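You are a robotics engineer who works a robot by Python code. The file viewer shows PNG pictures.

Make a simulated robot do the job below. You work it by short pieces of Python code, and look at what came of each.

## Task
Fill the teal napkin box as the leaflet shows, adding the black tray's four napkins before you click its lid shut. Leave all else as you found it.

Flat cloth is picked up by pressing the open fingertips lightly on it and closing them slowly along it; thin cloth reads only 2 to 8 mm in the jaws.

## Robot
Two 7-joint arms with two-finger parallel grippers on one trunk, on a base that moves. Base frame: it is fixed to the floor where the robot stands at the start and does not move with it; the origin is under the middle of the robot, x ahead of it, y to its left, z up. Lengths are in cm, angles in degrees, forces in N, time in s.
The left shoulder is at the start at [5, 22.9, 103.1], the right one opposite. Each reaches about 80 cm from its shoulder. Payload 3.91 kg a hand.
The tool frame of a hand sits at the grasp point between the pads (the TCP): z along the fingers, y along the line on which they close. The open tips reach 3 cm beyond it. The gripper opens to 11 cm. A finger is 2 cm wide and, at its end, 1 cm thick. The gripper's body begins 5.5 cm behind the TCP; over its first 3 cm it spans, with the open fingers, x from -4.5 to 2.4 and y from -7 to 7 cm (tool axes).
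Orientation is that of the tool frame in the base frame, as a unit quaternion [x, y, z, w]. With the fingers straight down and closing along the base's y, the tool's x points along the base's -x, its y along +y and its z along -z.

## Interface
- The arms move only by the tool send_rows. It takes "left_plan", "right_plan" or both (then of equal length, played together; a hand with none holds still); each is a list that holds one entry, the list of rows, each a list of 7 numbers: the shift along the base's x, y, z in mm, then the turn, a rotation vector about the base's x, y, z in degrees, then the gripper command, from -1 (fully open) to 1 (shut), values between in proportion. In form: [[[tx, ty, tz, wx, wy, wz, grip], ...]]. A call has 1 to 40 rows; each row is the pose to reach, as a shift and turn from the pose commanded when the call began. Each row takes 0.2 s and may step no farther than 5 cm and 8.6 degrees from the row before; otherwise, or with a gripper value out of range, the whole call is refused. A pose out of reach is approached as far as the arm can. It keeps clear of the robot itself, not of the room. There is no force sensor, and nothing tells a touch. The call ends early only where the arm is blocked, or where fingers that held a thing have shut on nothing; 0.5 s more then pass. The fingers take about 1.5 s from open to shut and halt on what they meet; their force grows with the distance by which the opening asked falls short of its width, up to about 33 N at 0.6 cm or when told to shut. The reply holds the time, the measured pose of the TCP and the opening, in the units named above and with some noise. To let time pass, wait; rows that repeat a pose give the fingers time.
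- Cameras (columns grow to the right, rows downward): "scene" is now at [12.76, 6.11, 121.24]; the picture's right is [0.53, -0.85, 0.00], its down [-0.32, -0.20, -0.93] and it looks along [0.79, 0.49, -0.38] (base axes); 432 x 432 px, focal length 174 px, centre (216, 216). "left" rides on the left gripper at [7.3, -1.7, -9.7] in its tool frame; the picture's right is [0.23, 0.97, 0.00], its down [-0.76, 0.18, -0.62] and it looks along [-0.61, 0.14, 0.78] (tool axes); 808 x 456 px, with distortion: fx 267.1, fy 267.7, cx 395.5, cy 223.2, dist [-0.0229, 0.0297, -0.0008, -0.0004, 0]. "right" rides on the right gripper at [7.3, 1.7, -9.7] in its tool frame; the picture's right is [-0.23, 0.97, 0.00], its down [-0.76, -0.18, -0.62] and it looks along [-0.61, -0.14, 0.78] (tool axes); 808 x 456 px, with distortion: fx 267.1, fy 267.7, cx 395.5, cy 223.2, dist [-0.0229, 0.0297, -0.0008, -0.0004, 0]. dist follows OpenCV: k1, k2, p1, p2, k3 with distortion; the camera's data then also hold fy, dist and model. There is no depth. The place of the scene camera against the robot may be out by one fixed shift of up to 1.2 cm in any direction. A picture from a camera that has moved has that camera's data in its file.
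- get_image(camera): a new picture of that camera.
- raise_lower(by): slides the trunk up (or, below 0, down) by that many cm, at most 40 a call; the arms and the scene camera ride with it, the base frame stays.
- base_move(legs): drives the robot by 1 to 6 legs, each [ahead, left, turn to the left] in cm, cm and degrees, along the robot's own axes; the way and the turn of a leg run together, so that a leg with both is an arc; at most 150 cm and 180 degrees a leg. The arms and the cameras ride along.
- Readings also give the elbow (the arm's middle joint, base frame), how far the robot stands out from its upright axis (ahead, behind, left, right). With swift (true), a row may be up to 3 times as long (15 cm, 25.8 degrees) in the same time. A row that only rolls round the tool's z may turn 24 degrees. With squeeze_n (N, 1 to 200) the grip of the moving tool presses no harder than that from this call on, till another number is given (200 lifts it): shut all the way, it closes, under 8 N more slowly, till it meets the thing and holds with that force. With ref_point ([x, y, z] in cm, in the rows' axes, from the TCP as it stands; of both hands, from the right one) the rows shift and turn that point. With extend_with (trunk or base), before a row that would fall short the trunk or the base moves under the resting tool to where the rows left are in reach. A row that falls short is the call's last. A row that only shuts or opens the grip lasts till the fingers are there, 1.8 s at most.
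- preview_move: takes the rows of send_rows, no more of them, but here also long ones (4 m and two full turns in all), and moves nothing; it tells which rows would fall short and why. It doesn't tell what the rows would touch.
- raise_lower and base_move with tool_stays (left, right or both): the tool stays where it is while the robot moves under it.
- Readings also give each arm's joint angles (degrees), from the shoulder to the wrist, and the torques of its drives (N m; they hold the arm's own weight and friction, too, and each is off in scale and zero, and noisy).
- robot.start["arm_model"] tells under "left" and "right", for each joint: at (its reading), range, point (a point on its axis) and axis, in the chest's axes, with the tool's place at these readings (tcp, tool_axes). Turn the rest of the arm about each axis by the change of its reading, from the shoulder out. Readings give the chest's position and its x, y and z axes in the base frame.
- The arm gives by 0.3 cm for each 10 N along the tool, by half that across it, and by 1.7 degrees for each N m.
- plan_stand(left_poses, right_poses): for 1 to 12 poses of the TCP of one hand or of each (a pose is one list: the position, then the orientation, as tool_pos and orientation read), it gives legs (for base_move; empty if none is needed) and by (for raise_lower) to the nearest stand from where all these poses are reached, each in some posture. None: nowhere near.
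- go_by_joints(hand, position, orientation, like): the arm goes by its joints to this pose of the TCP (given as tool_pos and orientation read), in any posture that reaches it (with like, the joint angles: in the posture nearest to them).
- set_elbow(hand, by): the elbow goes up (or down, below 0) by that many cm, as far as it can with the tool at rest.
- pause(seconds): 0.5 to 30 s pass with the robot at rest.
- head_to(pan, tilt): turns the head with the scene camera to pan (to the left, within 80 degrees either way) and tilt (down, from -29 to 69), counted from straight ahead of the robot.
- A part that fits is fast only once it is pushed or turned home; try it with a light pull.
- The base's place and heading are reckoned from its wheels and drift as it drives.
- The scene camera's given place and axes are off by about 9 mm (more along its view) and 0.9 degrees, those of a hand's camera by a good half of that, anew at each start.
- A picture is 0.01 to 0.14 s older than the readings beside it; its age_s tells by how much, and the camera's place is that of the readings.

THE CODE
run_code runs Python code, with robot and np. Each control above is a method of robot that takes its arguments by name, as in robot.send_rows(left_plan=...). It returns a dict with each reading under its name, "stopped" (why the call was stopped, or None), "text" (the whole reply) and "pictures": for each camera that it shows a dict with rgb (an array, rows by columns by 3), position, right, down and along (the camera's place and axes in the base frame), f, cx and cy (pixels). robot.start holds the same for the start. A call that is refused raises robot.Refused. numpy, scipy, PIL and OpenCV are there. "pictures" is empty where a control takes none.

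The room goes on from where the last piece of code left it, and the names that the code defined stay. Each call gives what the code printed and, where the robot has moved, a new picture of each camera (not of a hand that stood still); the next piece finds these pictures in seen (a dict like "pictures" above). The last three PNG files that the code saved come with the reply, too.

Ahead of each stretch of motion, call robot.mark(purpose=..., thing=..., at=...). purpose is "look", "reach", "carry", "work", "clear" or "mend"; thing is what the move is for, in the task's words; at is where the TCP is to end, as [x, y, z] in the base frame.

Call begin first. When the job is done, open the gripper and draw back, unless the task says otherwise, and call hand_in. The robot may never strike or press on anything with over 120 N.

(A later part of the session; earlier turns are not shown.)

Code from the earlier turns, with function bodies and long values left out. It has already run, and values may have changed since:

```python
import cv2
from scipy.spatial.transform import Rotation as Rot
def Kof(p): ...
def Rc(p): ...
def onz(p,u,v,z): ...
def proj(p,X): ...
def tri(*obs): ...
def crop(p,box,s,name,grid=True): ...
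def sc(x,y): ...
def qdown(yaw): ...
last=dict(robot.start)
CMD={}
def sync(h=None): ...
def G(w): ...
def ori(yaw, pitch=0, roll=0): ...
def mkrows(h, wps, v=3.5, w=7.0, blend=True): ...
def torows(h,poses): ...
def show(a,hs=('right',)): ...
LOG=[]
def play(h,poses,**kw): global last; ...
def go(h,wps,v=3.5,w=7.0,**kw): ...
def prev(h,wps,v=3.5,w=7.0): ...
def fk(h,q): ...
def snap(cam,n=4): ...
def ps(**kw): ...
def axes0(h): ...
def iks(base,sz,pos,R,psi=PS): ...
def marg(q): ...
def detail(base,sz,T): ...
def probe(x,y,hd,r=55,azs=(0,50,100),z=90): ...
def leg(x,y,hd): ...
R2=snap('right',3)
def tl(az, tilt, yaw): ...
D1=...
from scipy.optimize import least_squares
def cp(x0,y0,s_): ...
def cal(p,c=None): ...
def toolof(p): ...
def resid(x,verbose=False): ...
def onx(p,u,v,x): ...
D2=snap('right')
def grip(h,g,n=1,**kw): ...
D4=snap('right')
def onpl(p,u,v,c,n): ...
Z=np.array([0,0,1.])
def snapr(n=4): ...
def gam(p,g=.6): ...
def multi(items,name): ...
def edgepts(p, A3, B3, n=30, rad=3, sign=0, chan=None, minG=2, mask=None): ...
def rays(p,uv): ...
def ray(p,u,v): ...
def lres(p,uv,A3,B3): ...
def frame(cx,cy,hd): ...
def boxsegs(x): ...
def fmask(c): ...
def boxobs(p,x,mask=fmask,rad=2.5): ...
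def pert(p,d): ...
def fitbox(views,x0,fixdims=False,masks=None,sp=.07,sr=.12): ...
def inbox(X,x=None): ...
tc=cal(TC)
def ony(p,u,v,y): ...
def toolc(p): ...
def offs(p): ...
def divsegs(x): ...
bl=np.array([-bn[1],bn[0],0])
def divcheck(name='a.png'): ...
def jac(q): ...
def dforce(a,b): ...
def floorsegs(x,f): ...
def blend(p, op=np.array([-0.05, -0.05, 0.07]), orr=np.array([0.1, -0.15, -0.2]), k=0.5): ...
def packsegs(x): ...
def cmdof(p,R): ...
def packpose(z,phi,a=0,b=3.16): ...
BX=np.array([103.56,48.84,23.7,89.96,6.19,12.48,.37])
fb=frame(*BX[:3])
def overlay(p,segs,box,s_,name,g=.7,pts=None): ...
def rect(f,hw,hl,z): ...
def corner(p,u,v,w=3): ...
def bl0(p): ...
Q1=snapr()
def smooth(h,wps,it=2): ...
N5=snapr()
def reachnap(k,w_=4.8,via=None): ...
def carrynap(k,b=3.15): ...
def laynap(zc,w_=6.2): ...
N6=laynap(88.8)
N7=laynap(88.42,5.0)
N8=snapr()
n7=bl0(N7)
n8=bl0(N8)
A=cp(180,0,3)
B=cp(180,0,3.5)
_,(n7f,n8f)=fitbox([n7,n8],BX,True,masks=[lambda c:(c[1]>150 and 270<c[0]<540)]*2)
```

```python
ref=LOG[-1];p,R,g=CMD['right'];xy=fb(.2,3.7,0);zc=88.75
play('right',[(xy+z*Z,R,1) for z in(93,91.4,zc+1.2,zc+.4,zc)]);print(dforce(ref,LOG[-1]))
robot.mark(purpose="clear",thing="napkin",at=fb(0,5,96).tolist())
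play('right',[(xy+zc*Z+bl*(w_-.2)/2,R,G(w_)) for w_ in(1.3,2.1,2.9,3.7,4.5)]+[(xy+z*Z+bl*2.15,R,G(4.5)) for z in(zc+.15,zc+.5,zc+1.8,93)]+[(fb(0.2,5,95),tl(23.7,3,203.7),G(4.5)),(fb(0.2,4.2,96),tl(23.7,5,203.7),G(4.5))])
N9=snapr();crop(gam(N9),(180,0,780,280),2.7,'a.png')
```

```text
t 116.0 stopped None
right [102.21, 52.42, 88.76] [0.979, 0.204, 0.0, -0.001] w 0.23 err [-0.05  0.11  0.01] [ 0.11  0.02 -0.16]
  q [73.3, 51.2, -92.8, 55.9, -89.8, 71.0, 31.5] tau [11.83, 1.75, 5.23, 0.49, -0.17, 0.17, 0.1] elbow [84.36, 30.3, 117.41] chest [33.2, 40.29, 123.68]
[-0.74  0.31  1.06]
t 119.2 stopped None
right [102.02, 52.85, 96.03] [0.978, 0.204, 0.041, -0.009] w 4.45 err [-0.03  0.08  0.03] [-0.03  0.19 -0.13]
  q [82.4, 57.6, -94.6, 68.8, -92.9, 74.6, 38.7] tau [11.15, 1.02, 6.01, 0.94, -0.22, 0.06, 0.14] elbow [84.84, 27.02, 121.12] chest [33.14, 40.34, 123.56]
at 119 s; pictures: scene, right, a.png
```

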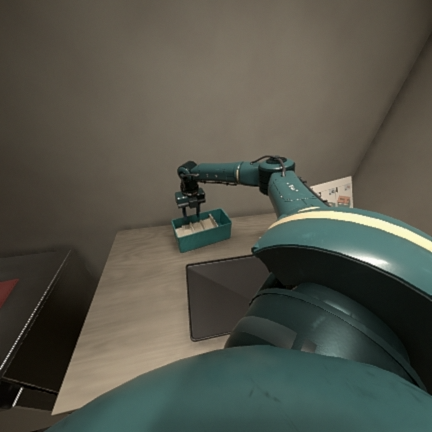

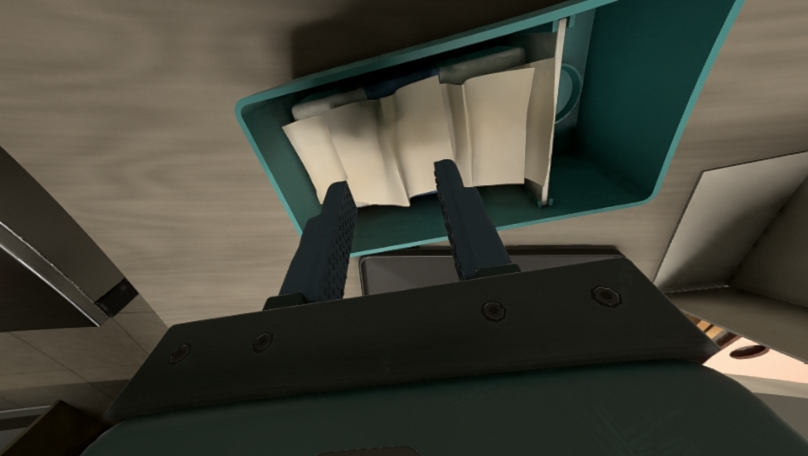

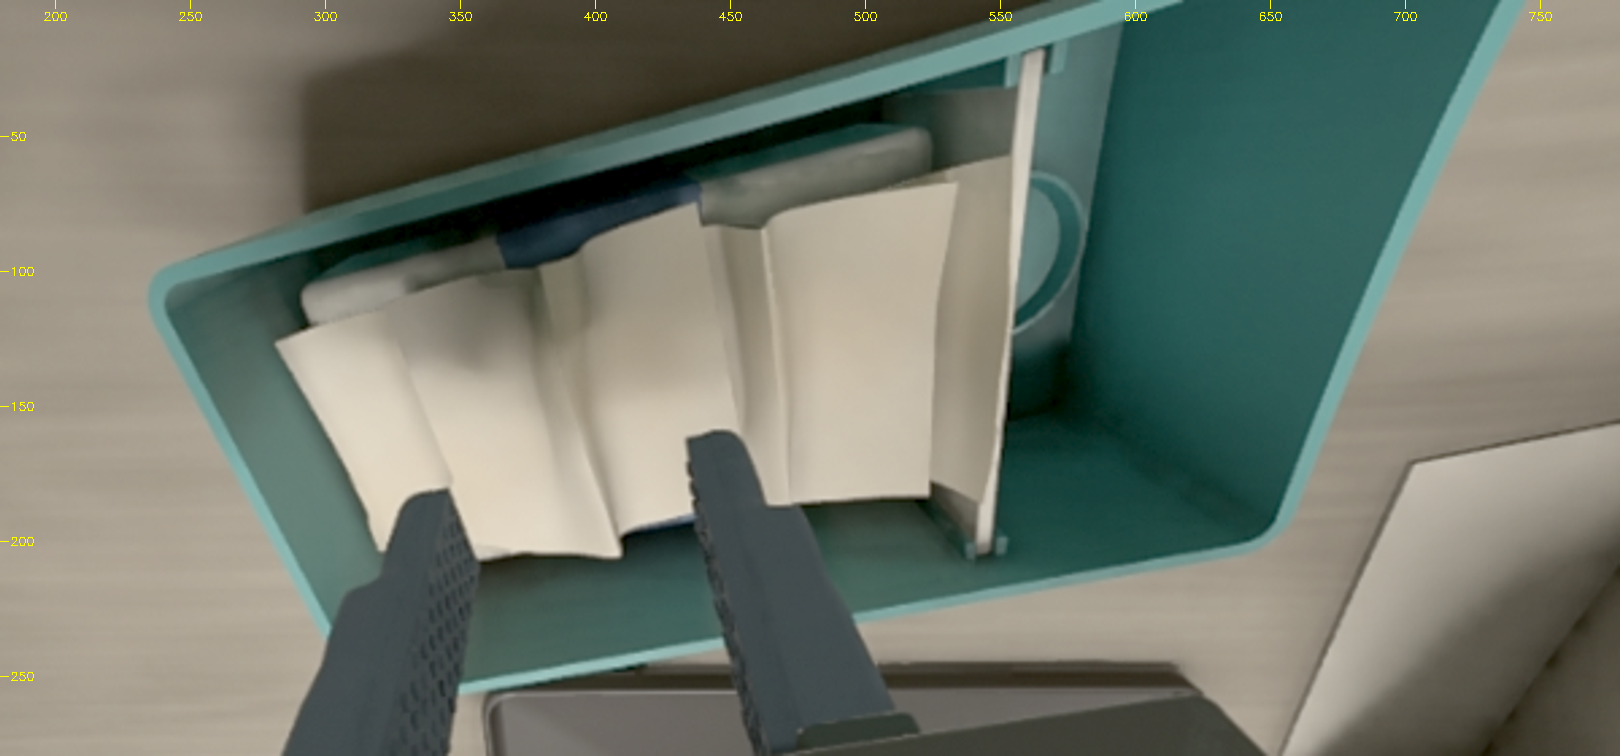

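```python
def prevlong(wps):
    p0,r0,g0=CMD['right'];a=robot.preview_move(right_plan=[torows('right',[(np.array(p,float),R,g0) for p,R in wps])]);print(a['text'])
W1=[([84,30,99],ori(170)),([80,18,99],ori(150)),([81,0,98],ori(120)),([84,-15.5,92],ori(97)),([84.4,-15.5,83.1],ori(97))]
W2=[([84,-15,88],ori(97)),([82,-8,98],ori(97)),([80,18,98],ori(97)),([80,36,98],ori(125)),([82,44,98],ori(190)),([88,46,97],ori(260)),([100,47.3,95],ori(293.7))]
prevlong(W1);prevlong(W1+W2)
```

```text
every row is in reach
every row is in reach
at 119 s; pictures: scene
```

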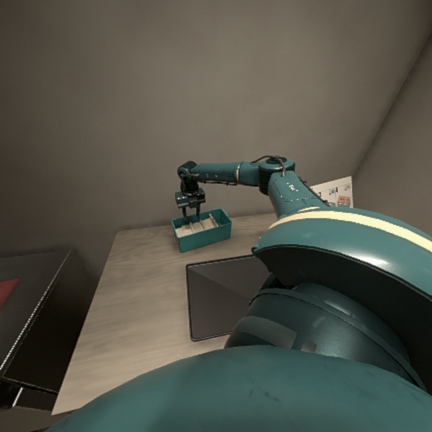

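```python
robot.mark(purpose="reach",thing="lid",at=[84.4,-15.5,83.2])
wp=smooth('right',[([86,36,99.5],ori(177),G(5)),([80,16,99.5],ori(148),G(6)),([81,-2,98.5],tl(-83,6,118),G(6.6)),([83.5,-17,95],tl(-83,16,97),None)])
a=prev('right',wp,4,7.5);assert 'every row' in a['text']
go('right',wp,4,7.5)
E1=snapr()
```

```text
every row is in reach
t 123.9 stopped None
right [83.56, -16.99, 94.91] [0.742, -0.656, 0.102, 0.091] w 6.44 err [ 0.06  0.01 -0.09] [0.27 0.1  0.03]
  q [76.2, 134.9, -115.8, 72.6, -84.9, 54.1, 72.1] tau [-7.18, 3.04, 5.47, -1.32, -0.41, -0.03, 0.15] elbow [59.02, -0.92, 127.52] chest [33.17, 40.38, 123.42]
at 124 s; pictures: scene, right
```

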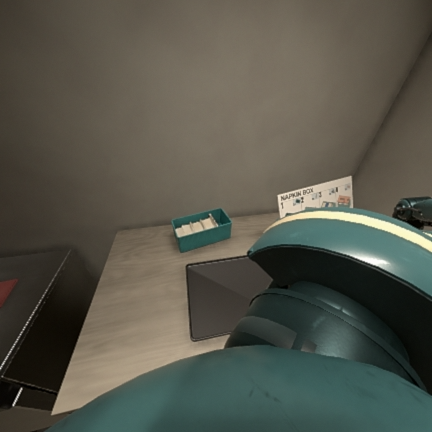

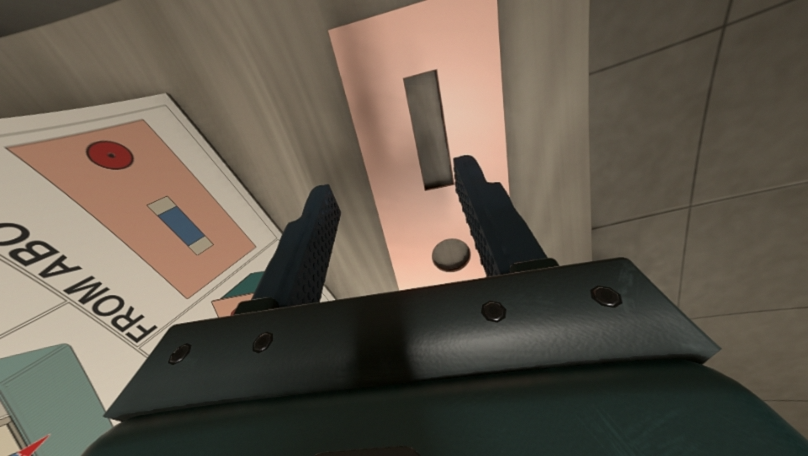

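```python
def lidsegs(x):
    # +b is the hole end
    f=frame(*x[:3]);z,hw,hl,sw,s0,s1=x[3:9];k=.6
    return [(f(hw,hl-k,z),f(hw,-hl+k,z)),(f(hw-k,-hl,z),f(-hw+k,-hl,z)),(f(-hw,-hl+k,z),f(-hw,hl-k,z)),(f(-hw+k,hl,z),f(hw-k,hl,z)),
            (f(sw,s1+k,z),f(sw,s0-k,z)),(f(-sw+.4,s1,z),f(sw-.4,s1,z)),(f(-sw,s0-k,z),f(-sw,s1+k,z)),(f(sw-.4,s0,z),f(-sw+.4,s0,z))]
def handmask(w_):
    m=np.zeros((456,808),np.uint8)
    for sg in(-1,1):
        X=[[x_,sg*(w_/2+y_),z_] for x_ in(-1.1,1.1) for y_,z_ in((0,3.05),(1.1,3.05),(1.6,.3),(1.6,-5.5),(0,-5.5))]
        cv2.fillConvexPoly(m,cv2.convexHull(proj(tc,X).astype(np.int32)),1)
    cv2.fillPoly(m,[np.array([[170,322],[628,256],[722,345],[808,430],[808,456],[80,456]])],1)
    m=cv2.dilate(m,np.ones((11,11),np.uint8));return lambda c:m[int(c[1]),int(c[0])]>0
def fitgen(segs,views,masks,x0,sig,sp=.05,sr=.1,rads=(5,3,2),ns=None,sign=-1,chan=(1,0,0),verbose=True):
    n=len(x0);x=np.r_[x0,np.zeros(6*len(views))]
    for rad in rads:
        O=[[edgepts(pert(p,x[n+6*j:n+6+6*j]),s_[0],s_[1],int(max(4,np.linalg.norm(s_[0]-s_[1])*1.5)),rad,sign=sign,chan=chan,mask=masks[j],minG=4) for s_ in segs(x)] for j,p in enumerate(views)]
        def rs(x):
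            o=[(x[:n]-x0)/sig]
            for j,p in enumerate(views):
                d=x[n+6*j:n+6+6*j];o+=[d[:3]/sp,d[3:]/sr];q=pert(p,d);o+=[lres(q,uv,s_[0],s_[1])/1.2 for uv,s_ in zip(O[j],segs(x))]
            return np.concatenate(o)
        x=least_squares(rs,x,loss='soft_l1').x
    V=[pert(p,x[n+6*j:n+6+6*j]) for j,p in enumerate(views)]
    if verbose:
        for j,q in enumerate(V): print(x[n+6*j:n+6+6*j],[(len(uv),round(float(np.median(lres(q,uv,s_[0],s_[1]))),2)) if len(uv) else 0 for uv,s_ in zip(O[j],segs(x))])
    return x[:n],V
x0=np.array([80.46,-15.55,7.3,80.92,6.41,12.75,1.41,1.68,-8.17])
LD0,_=fitgen(lidsegs,[cal(R2),cal(D1),cal(D2),cal(D4)],[handmask(11),handmask(6.1),handmask(2.9),handmask(.3)],x0,np.ones(9),sp=.08);print(LD0)
e1=bl0(E1);Q=np.array([onz(e1,*uv,80.92) for uv in[(329,30),(403,78),(437,69),(425,190)]]);print(Q)
f0=frame(*LD0[:3]);sh=Q[0]-f0(LD0[4],-LD0[5],80.92);print(sh)
x0=LD0.copy();x0[:2]+=sh[:2]
LD,(e1f,)=fitgen(lidsegs,[e1],[handmask(6.5)],x0,np.array([2,2,3,.3]+[.003]*5));print(LD)
fl=frame(*LD[:3]);print('hole',inbox(onz(e1f,451.5,254.7,LD[3]),LD))
overlay(e1f,lidsegs(LD),(300,0,560,300),4,'a.png',1)
```

```text
[ 0.01 -0.01  0.02 -0.02 -0.03  0.  ] [(25, 0.01), (9, 0.05), 0, 0, 0, 0, 0, 0]
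[-0.02 -0.03  0.05 -0.06  0.03 -0.  ] [(36, 0.01), (17, 0.02), (24, 0.05), (4, 0.03), (12, -0.02), (4, -0.04), (12, -0.07), (4, 0.16)]
[ 0.08  0.08 -0.05  0.05 -0.03  0.03] [(21, 0.0), 0, (12, 0.03), (16, 0.04), (6, -0.02), 0, (8, 0.23), (4, -0.16)]
[-0.06 -0.02 -0.02 -0.01  0.05 -0.04] [(36, -0.07), (17, -0.06), (36, 0.02), (17, -0.02), (12, 0.01), (4, 0.03), (12, -0.06), (4, -0.02)]
[ 80.42 -15.62   7.36  80.99   6.42  12.75   1.4    1.64  -8.2 ]
[[ 88.27 -27.89  80.92]
 [ 82.72 -23.98  80.92]
 [ 79.89 -24.35  80.92]
 [ 81.42 -14.23  80.92]]
[-0.15 -0.45  0.  ]
[-0.   -0.   -0.    0.01  0.   -0.  ] [(35, 0.0), (9, -0.06), (18, 0.0), 0, (12, 0.1), (4, -0.19), (8, 0.08), (3, 0.09)]
[ 80.29 -16.06   7.56  81.09   6.42  12.75   1.4    1.64  -8.2 ]
hole [-0.08  9.15 81.09]
at 124 s; pictures: a.png
```

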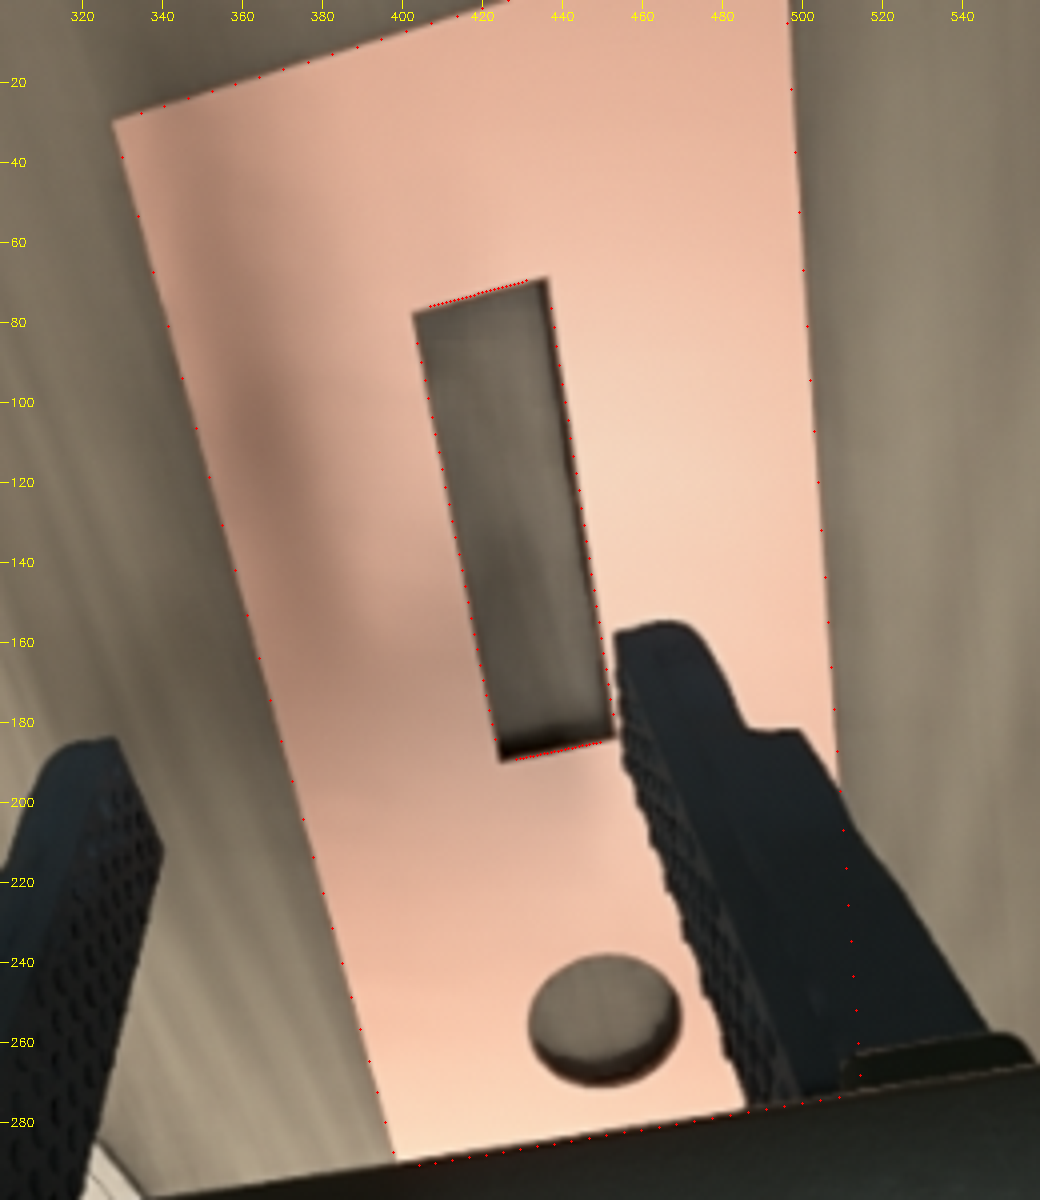

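```python
robot.mark(purpose="reach",thing="lid",at=fl(3.91,-.2,83.2).tolist())
Rg=ori(LD[2]+90)
wp=[(fl(3.91,-.2,86.5),Rg,None),(fl(3.91,-.2,84.6),None,None)]
go('right',wp,2.2,5)
E2=snapr();x,(e2f,)=fitgen(lidsegs,[bl0(E2)],[handmask(6.5)],LD,np.array([2,2,3,.3]+[.003]*5));print(x)
tp,tR=toolc(e2f);print(inbox(tp,x),np.degrees((tR*ori(x[2]+90).inv()).as_rotvec()))
```

```text
t 125.5 stopped None
right [84.31, -15.81, 84.76] [0.751, -0.66, -0.002, 0.001] w 6.44 err [ 0.12 -0.07  0.16] [ 0.06  0.25 -0.18]
  q [106.3, 127.1, -133.8, 44.2, -74.0, 62.0, 49.4] tau [-6.74, -5.48, 4.28, -0.72, -0.2, 0.06, 0.16] elbow [62.8, 0.51, 117.15] chest [33.24, 40.32, 123.58]
[ 0.   -0.   -0.    0.05  0.02  0.  ] [(23, 0.1), 0, (20, 0.17), 0, (11, 0.19), 0, (7, 0.66), (1, 0.0)]
[ 80.18 -16.02   7.46  81.12   6.42  12.75   1.4    1.64  -8.2 ]
[ 4.01 -0.27 84.64] [ 0.06  0.13 -0.01]
at 126 s; pictures: scene, right
```

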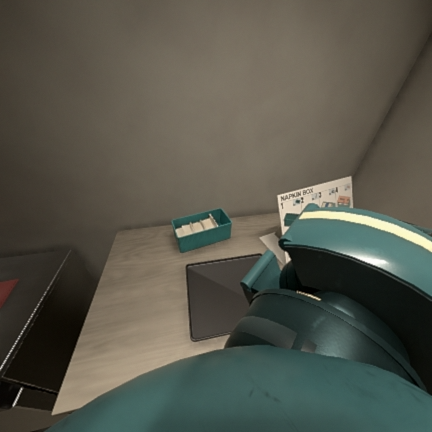

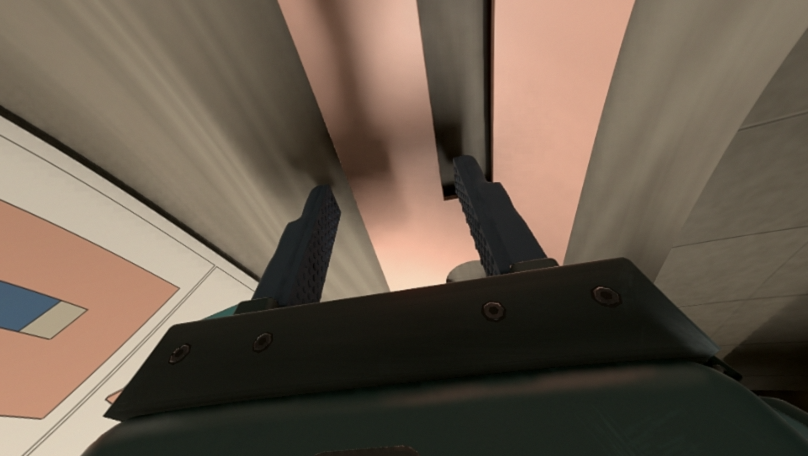

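```python
ref=LOG[-1]
play('right',[(fl(3.83,-.2,z),Rg,CMD['right'][2]) for z in(84.1,83.55,83.25)]);print(dforce(ref,LOG[-1]))
grip('right',1);print(dforce(ref,LOG[-1]));E3=snapr()
assert 4.5<last['right_grip_width']<5.3
robot.mark(purpose="carry",thing="lid",at=fb(-3.91,.2,92.7).tolist())
p=CMD['right'][0];ref=LOG[-1]
play('right',[(p+dz*Z,Rg,1) for dz in(.3,1,2.2,3.4,4)]);print(dforce(ref,LOG[-1]))
E4=snapr();multi([(E3,(240,0,680,300),1.8),(E4,(240,0,680,300),1.8)],'a.png')
```

```text
t 126.4 stopped None
right [84.18, -15.77, 83.2] [0.751, -0.66, 0.0, 0.001] w 6.44 err [ 0.06 -0.01 -0.05] [-0.09  0.08 -0.18]
  q [111.9, 128.2, -133.4, 41.6, -79.4, 63.1, 48.8] tau [-6.3, -6.22, 4.35, -0.27, -0.2, 0.2, 0.13] elbow [62.93, 0.52, 115.6] chest [33.24, 40.32, 123.54]
[ 0.06 -0.98 -0.68]
t 127.5 stopped None
right [84.17, -15.78, 83.21] [0.751, -0.66, 0.0, 0.001] w 4.89 err [ 0.05 -0.02 -0.04] [-0.09  0.08 -0.18]
  q [111.8, 128.1, -133.5, 41.6, -79.3, 63.0, 48.8] tau [-5.9, -7.14, 3.82, -0.69, -0.17, 0.28, 0.12] elbow [62.93, 0.52, 115.6] chest [33.24, 40.32, 123.54]
[ 0.23 -1.13 -2.06]
t 128.8 stopped None
right [84.05, -15.8, 87.29] [0.752, -0.66, 0.001, 0.001] w 4.89 err [-0.07 -0.04  0.04] [-0.16 -0.01 -0.11]
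  q [101.8, 129.5, -126.2, 49.2, -77.6, 64.8, 52.1] tau [-6.26, -4.0, 4.58, -1.25, -0.09, 0.28, 0.02] elbow [61.54, -0.0, 118.28] chest [33.24, 40.31, 123.54]
[1.   0.73 0.1 ]
at 129 s; pictures: scene, right, a.png
```

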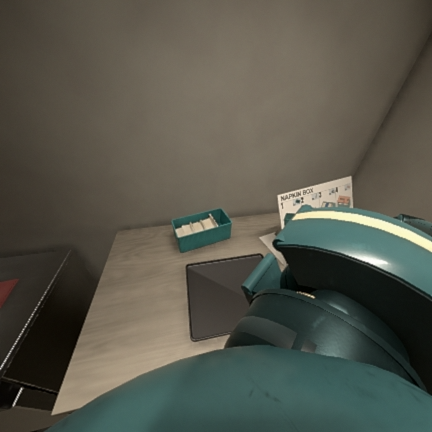

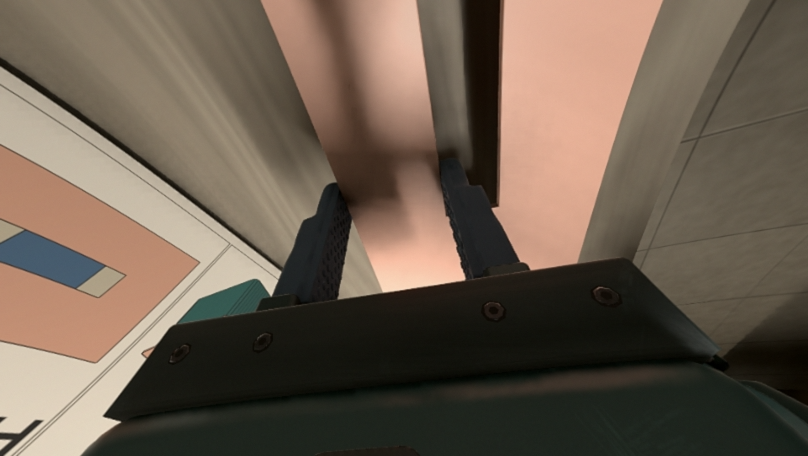

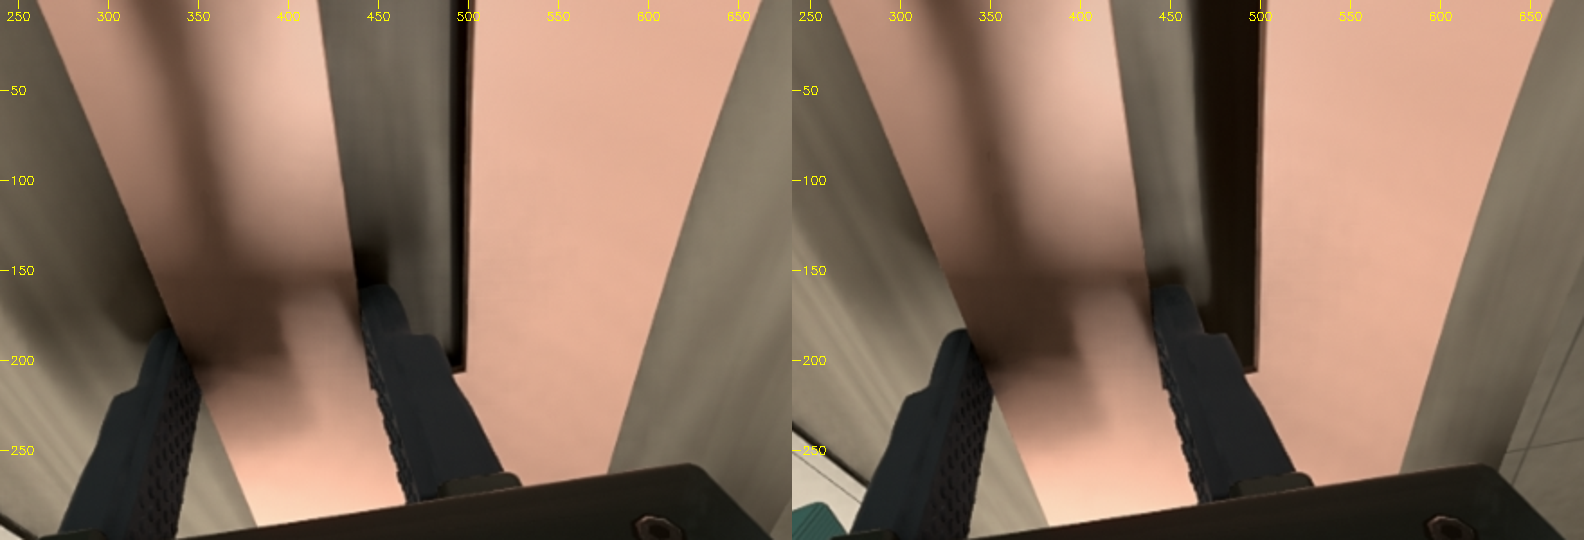

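```python
for nm,Pv,w_ in(('Q1',Q1,5.5),('N5',N5,6.7),('N6',N6,6.2),('N7',N7,5),('N8',N8,.3),('N9',N9,4.5)):
    x,_=fitbox([blend(Pv,np.zeros(3),np.zeros(3),1.0)],np.r_[BX[:2],23.9,BX[3:]],True,masks=[handmask(w_)],sp=.08,sr=.15);print(nm,x[:3],offs(cal(Pv)))
def lidtool(x):
    R=Rot.from_rotvec(np.radians(x[3:6]))*ori(90).inv();return lambda a,b,z:x[:3]+R.apply([a,b,z]),R
def lsegs(x):
    f=lidtool(x)[0];return [(f(*A3),f(*B3_)) for A3,B3_ in lidsegs(np.r_[0,0,0,0,LD[4:]])]+[(f(-.55,1.64,0),f(-1.1,1.64,0))]
c0=ori(90).inv().apply([-3.91,.25,-2.15]);print(c0)
for Pv in(E3,E4):
    t_=dict(tc);t_['rgb']=Pv['rgb']
    LT,_=fitgen(lsegs,[t_],[handmask(4.9)],np.r_[c0,0,0,0],np.array([1,1,.3,1,1,1]),sp=1e-4,sr=1e-4);print(LT)
overlay(t_,lsegs(LT),(420,150,540,240),10,'a.png',1)
```

```text
[-0.    0.   -0.05 -0.   -0.01  0.  ] [(11, 0.05), (25, -0.01), (13, 0.0), 0, (7, -0.23), (25, 0.01), (14, -0.09), 0]
Q1 [103.59  48.87  24.15] (array([ 0.02, -0.06,  0.01]), array([ 0.11, -0.05, -0.27]))
[ 0.    0.    0.05 -0.01  0.07 -0.  ] [(9, 0.15), (26, 0.03), (20, 0.02), (22, 0.08), (22, 0.02), (26, -0.05), (20, 0.15), (21, -0.11)]
N5 [103.6   48.8   23.87] (array([-0.08,  0.05,  0.07]), array([ 0.24, -0.11, -0.15]))
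[ 0.    0.    0.07 -0.1   0.1   0.  ] [(8, 0.11), (26, 0.03), (19, 0.07), (23, 0.06), (21, 0.07), (26, -0.06), (19, 0.18), (22, -0.1)]
N6 [103.59  48.86  24.16] (array([-0.01,  0.02,  0.08]), array([-0.07, -0.13, -0.25]))
[ 0.    0.    0.11 -0.09  0.01  0.  ] [(4, 0.02), (15, 0.08), (24, 0.0), (16, 0.16), (17, 0.01), (17, 0.02), (23, 0.02), (15, -0.11)]
N7 [103.55  48.88  23.89] (array([-0.01, -0.07,  0.03]), array([ 0.  , -0.38,  0.02]))
[ 0.   -0.    0.07 -0.06  0.13 -0.  ] [(9, 0.13), (26, 0.02), (19, 0.13), (30, 0.07), (22, 0.05), (26, -0.06), (19, 0.12), (30, -0.1)]
N8 [103.52  48.71  24.  ] (array([0.03, 0.  , 0.05]), array([ 0.12, -0.14, -0.14]))
[ 0.    0.    0.02 -0.06  0.16 -0.  ] [(15, 0.14), (28, -0.02), (20, 0.18), (22, 0.03), (24, 0.11), (28, -0.1), (19, 0.23), (21, -0.15)]
N9 [103.54  48.76  24.09] (array([-0.1 , -0.04,  0.06]), array([-0.05,  0.14, -0.2 ]))
[-0.25  3.91  2.15]
[ 0.  0.  0. -0. -0.  0.] [(16, 0.04), 0, (18, 0.07), 0, (6, 0.4), 0, (9, 0.34), 0, 0]
[-0.25  3.91  2.13  0.23  0.36 -0.08]
[ 0. -0.  0. -0. -0.  0.] [(14, -0.01), 0, (18, 0.07), 0, (6, 0.41), 0, (9, 0.33), 0, 0]
[-0.25  3.91  2.14  0.22  0.4  -0.11]
at 129 s; pictures: a.png
```

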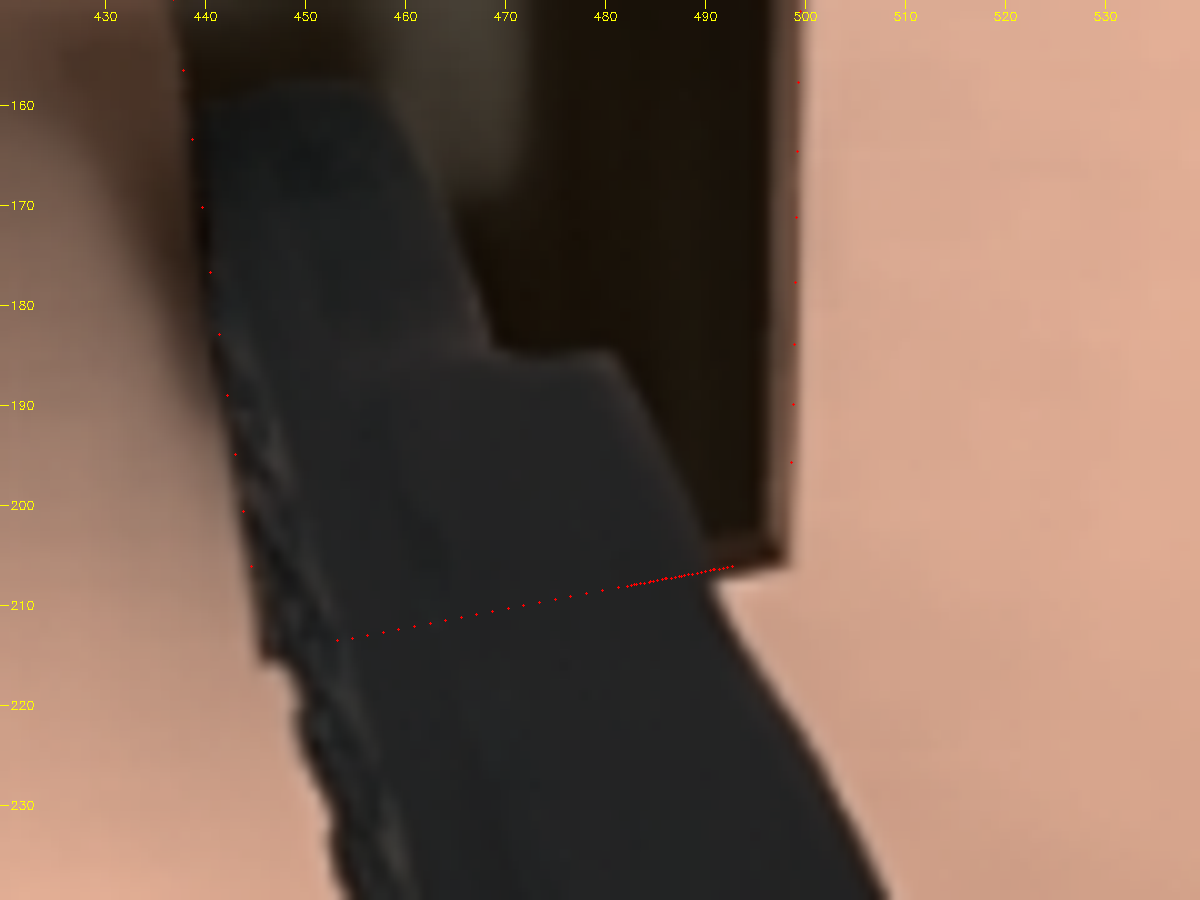

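```python
BXc=np.r_[103.52,48.76,24.05,BX[3:]];fc=frame(*BXc[:3]);LTp=np.array([-.34,3.91,2.14])
def lidpose(z,a=0,b=0,dy=0):
    R=ori(BXc[2]+270-.1+dy);return fc(a,b,z)-R.apply(LTp),R
ph,Rh=lidpose(91.7);print(ph)
wp=smooth('right',[([83,-14,98.5],ori(97.5),1),([80,8,98.5],ori(99),1),([80,30,98.5],ori(118),1),([81,42,98],ori(175),1),([86,45,97],ori(250),1),(ph+[-4,-1,2.2],ori(292),1),(ph+.8*Z,Rh,1),(ph,Rh,1)])
rows=mkrows('right',wp,3.5,7.5);print(len(rows))
BLc,TLc,BRc=np.array([86.3,13.5,80]),np.array([100.3,19.8,106.8]),np.array([104.2,-25,80])
LF=np.array([BLc+s_*(TLc-BLc)+t*(BRc-BLc) for s_ in np.linspace(0,1,30) for t in np.linspace(0,1,40)])
LP=np.array([[x_,y_,1.0] for x_ in np.linspace(-12.75,12.75,18) for y_ in np.linspace(-6.4,6.4,9)])+LTp
from scipy.spatial.distance import cdist
dl=[cdist(p+R.apply(np.r_[LP,[[7.3,1.7,-9.7]]]),LF).min() for p,R,g in rows];dj=[cdist(p+R.apply(LP),[[78.2,13.5,z] for z in(86,89,92.3)]).min() for p,R,g in rows];print(min(dl),min(dj))
a=robot.preview_move(right_plan=[torows('right',rows[::2]+[rows[-1]])]);print(a['text'])
```

```text
[99.81 47.48 93.84]
40
5.473559407280991 3.080663295551002
right hand would fall short: row 19, 20, 21 (row 19: joint 2, 7 at its end (1 is at the shoulder); short by 1.3 cm and 132.0 degrees; another posture of the arm reaches the last pose; with extend_with the robot looks for a place from which the rows are in reach)
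at 129 s; pictures: scene
```

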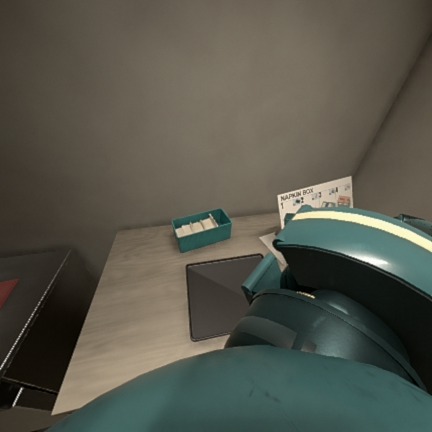

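```python
def torows(h,poses):
    p0,r0,g0=CMD[h];out=[];pv=np.zeros(3)
    for p,r_,g in poses:
        v=np.degrees((r_*r0.inv()).as_rotvec());n=np.linalg.norm(v)
        if n>90 and np.linalg.norm(v*(1-360/n)-pv)<np.linalg.norm(v-pv): v=v*(1-360/n)
        pv=v;out.append([*map(float,(p-p0)*10),*map(float,v),float(np.clip(g,-1,1))])
    return out
a=robot.preview_move(right_plan=[torows('right',rows)]);print(a['text'])
if 'every row' in a['text']:
    play('right',rows);E5=snapr();S5=snap('scene')
    multi([(E4,(240,0,680,300),1.8),(E5,(240,0,680,300),1.8)],'a.png');crop(S5,(155,185,255,260),12,'b.png')
```

```text
every row is in reach
t 137.3 stopped None
right [99.89, 47.6, 93.8] [0.544, 0.839, -0.001, 0.0] w 4.89 err [ 0.08  0.12 -0.04] [-0.1   0.06  0.13]
  q [71.7, 65.3, -83.7, 76.5, -95.1, 78.2, -52.7] tau [9.83, 2.93, 6.53, 1.25, -0.24, 0.07, 0.11] elbow [83.97, 22.89, 119.07] chest [33.25, 40.32, 123.53]
at 137 s; pictures: scene, right, a.png, b.png
```

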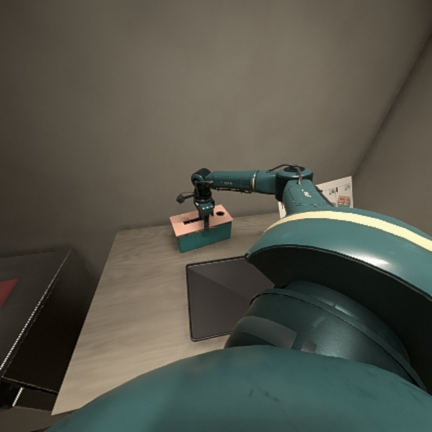

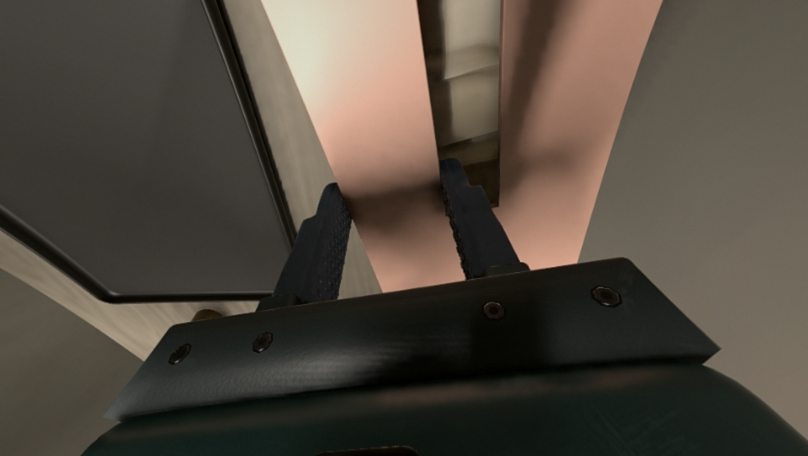

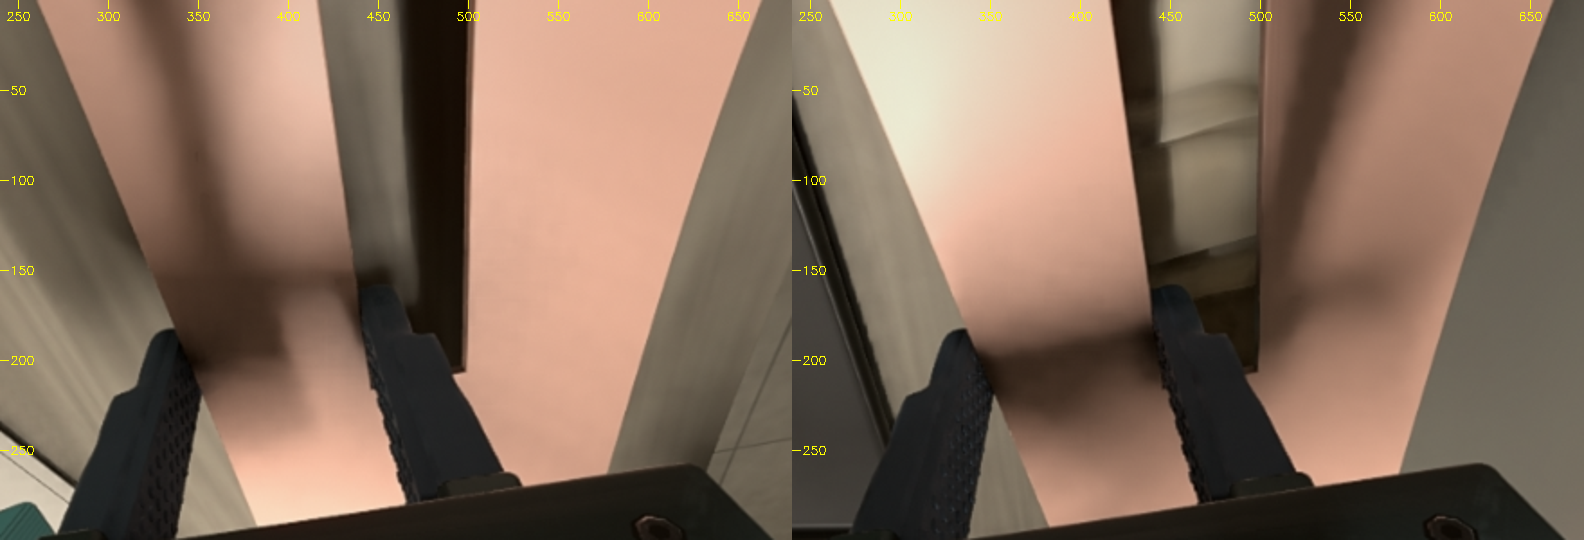

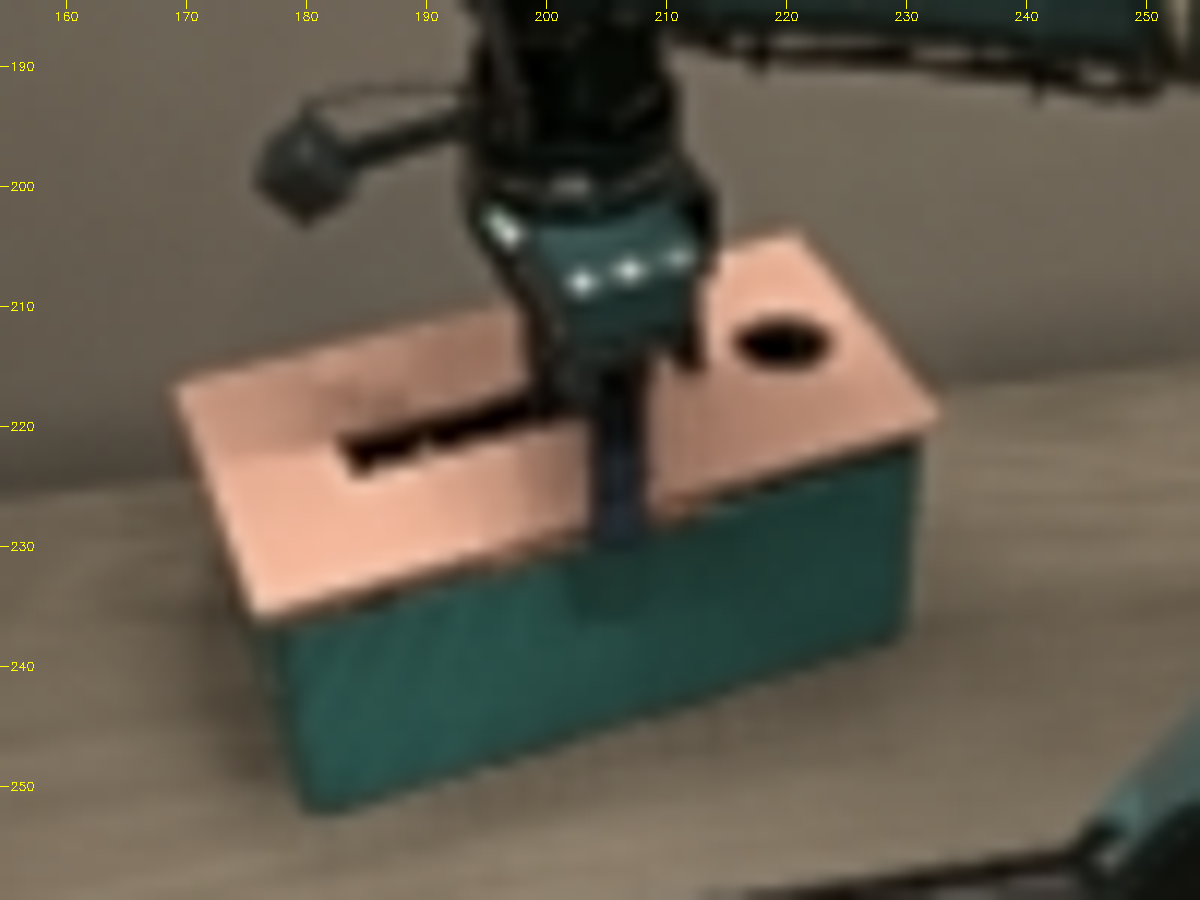

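```python
ref=LOG[-1];ES=[]
for zs in([91.4,91.0,90.75],[90.5],[90.25]):
    play('right',[(*lidpose(z),1) for z in zs]);F_=dforce(ref,LOG[-1]);print(zs[-1],F_);ES.append(snapr(2))
    if F_[2]>3.5: break
S6=snap('scene');crop(S6,(155,185,255,260),12,'b.png');multi([(E5,(240,0,680,300),1.8),(ES[-1],(240,0,680,300),1.8)],'a.png')
```

```text
t 138.2 stopped None
right [99.87, 47.49, 92.95] [0.546, 0.838, 0.002, 0.0] w 4.89 err [0.06 0.01 0.06] [ 0.19 -0.12 -0.12]
  q [70.7, 65.0, -83.9, 76.0, -95.2, 76.8, -52.6] tau [9.32, 2.31, 6.26, 2.02, 0.15, 0.04, 0.01] elbow [83.92, 22.82, 118.83] chest [33.25, 40.31, 123.54]
90.75 [ 1.79 -0.99  0.8 ]
t 138.7 stopped None
right [99.77, 47.49, 92.56] [0.545, 0.838, -0.001, 0.001] w 4.89 err [-0.04  0.01 -0.08] [-0.16 -0.03 -0.03]
  q [70.5, 64.8, -84.0, 75.7, -95.2, 76.7, -52.8] tau [10.05, 2.37, 6.39, 1.41, -0.09, 0.14, 0.03] elbow [83.93, 23.22, 118.87] chest [33.27, 40.33, 123.53]
90.5 [ 0.82 -0.15 -0.33]
t 139.1 stopped None
right [99.8, 47.47, 92.49] [0.545, 0.838, 0.002, 0.0] w 4.89 err [-0.01 -0.01  0.1 ] [ 0.19 -0.12 -0.03]
  q [70.3, 64.8, -84.0, 75.6, -95.3, 76.3, -52.9] tau [8.84, 1.98, 5.89, 0.95, 0.01, 0.3, -0.01] elbow [83.79, 23.07, 118.87] chest [33.23, 40.32, 123.54]
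90.25 [1.24 0.42 1.82]
at 139 s; pictures: scene, right, b.png, a.png
```

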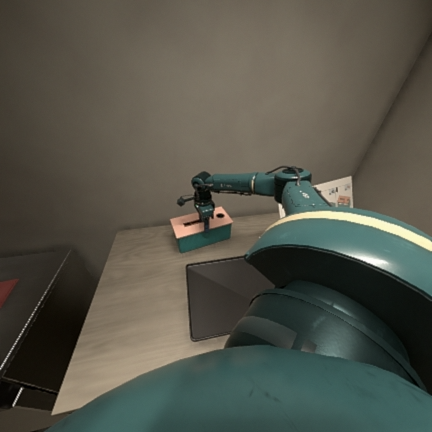

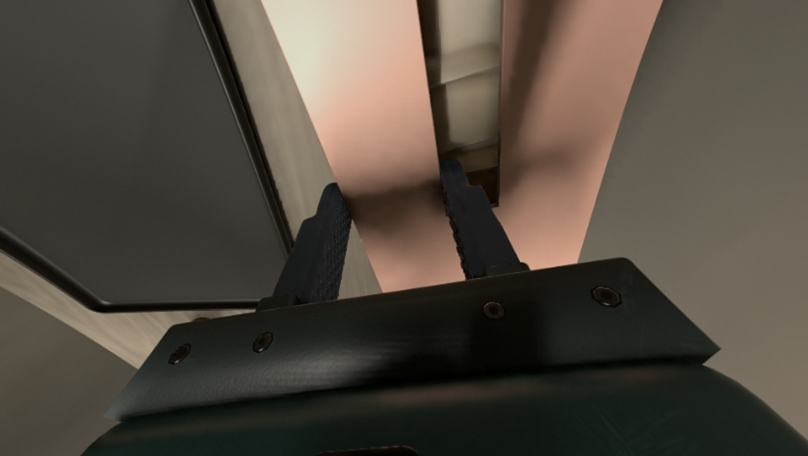

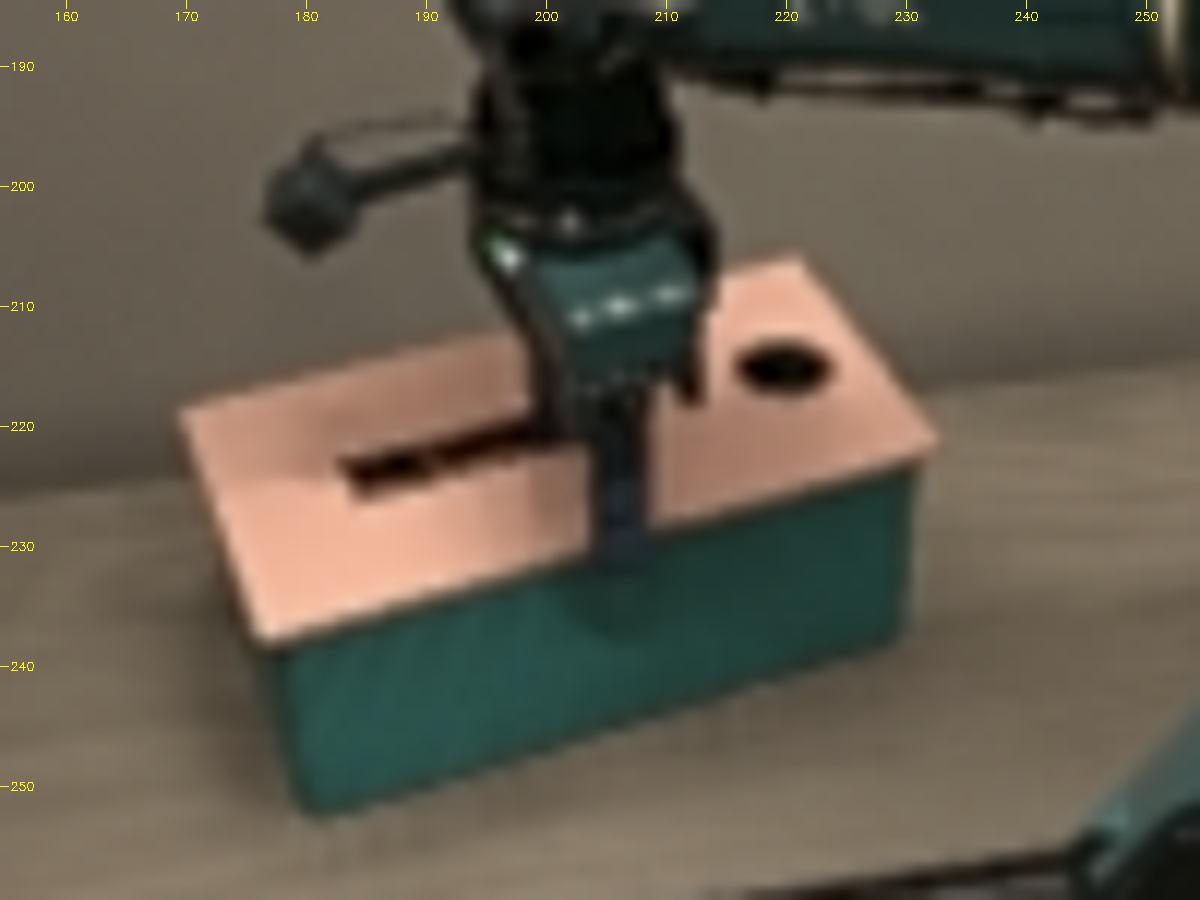

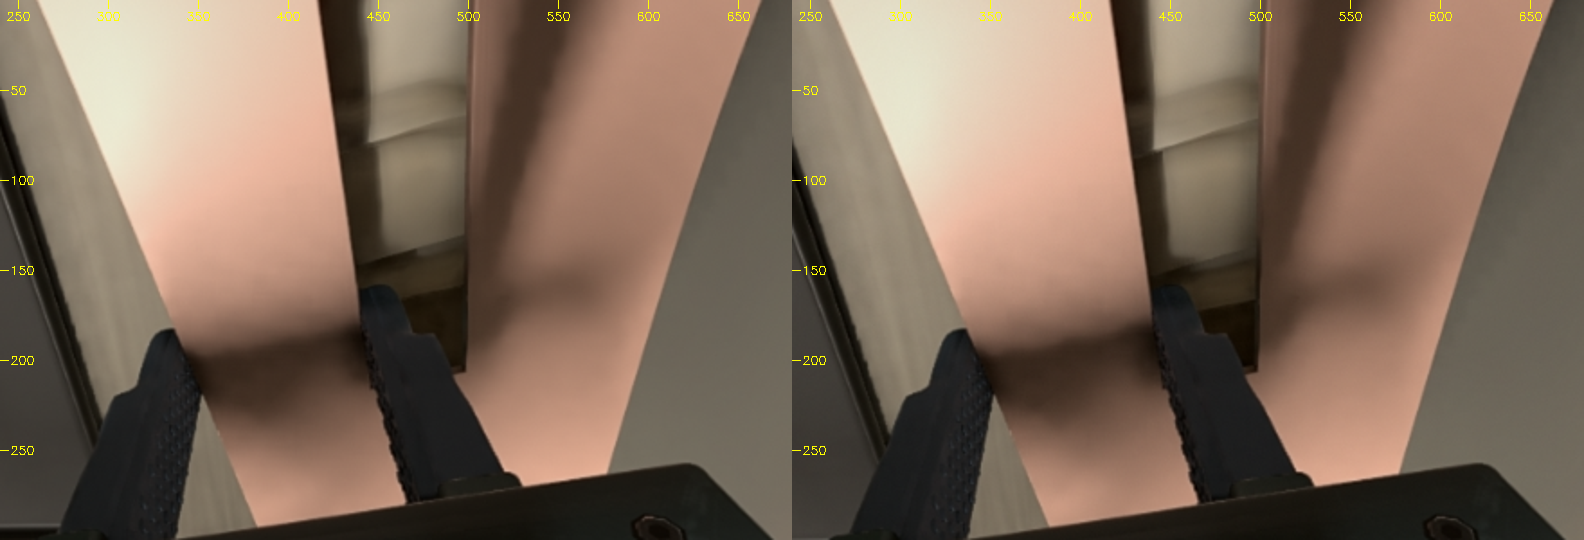

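```python
robot.mark(purpose="work",thing="lid",at=lidpose(90.2)[0].tolist())
def fkz(a):
    p,R,_=fk('right',a['right_joint angles']);return p+0
def lidinhand(Pv):
    t_=dict(tc);t_['rgb']=Pv['rgb']
    return fitgen(lsegs,[t_],[handmask(4.9)],LT,np.array([.01,1,1,3,3,3]),sp=1e-4,sr=1e-4,chan=(1,-1,0),rads=(7,3,2),verbose=False)[0]
print(lidinhand(E5),fkz(ref)[2],fkz(LOG[-1])[2])
for zs in([90.05,89.85],[89.65,89.45]):
    a=play('right',[(*lidpose(z),1) for z in zs]);F_=dforce(ref,LOG[-1]);ES.append(snapr(2));lh=lidinhand(ES[-1]);print(zs[-1],F_,fkz(LOG[-1])[2],lh)
    if a['stopped'] or abs(lh[3:]-LT[3:]).max()>1.5: break
S7=snap('scene');crop(S7,(155,185,255,260),12,'b.png')
```

```text
[-0.25  3.9   2.13  0.23  0.4  -0.07] -29.749977157995737 -31.062505796865658
t 139.7 stopped None
right [99.79, 47.47, 92.47] [0.546, 0.838, 0.002, 0.001] w 4.89 err [-0.02 -0.01  0.48] [ 0.13 -0.22 -0.12]
  q [70.2, 64.7, -84.0, 75.4, -95.3, 76.2, -52.9] tau [6.05, 1.27, 4.37, 1.69, -0.1, -0.32, 0.15] elbow [83.97, 23.05, 118.85] chest [33.1, 40.25, 123.58]
89.85 [-0.12 -2.26  9.6 ] -31.159394050615187 [-0.25  3.9   2.12  0.23  0.42 -0.1 ]
t 140.4 stopped None
right [99.8, 47.51, 92.33] [0.546, 0.838, 0.003, 0.001] w 4.89 err [-0.01  0.03  0.74] [ 0.23 -0.28 -0.12]
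  q [70.0, 64.5, -83.9, 75.2, -95.4, 76.1, -53.0] tau [4.96, -0.27, 2.86, 1.7, -0.02, -0.41, 0.21] elbow [83.9, 23.12, 118.59] chest [33.06, 40.23, 123.58]
89.45 [ 0.01 -3.18 13.71] -31.29443805982643 [-0.25  3.9   2.13  0.17  0.42 -0.07]
at 140 s; pictures: scene, b.png
```

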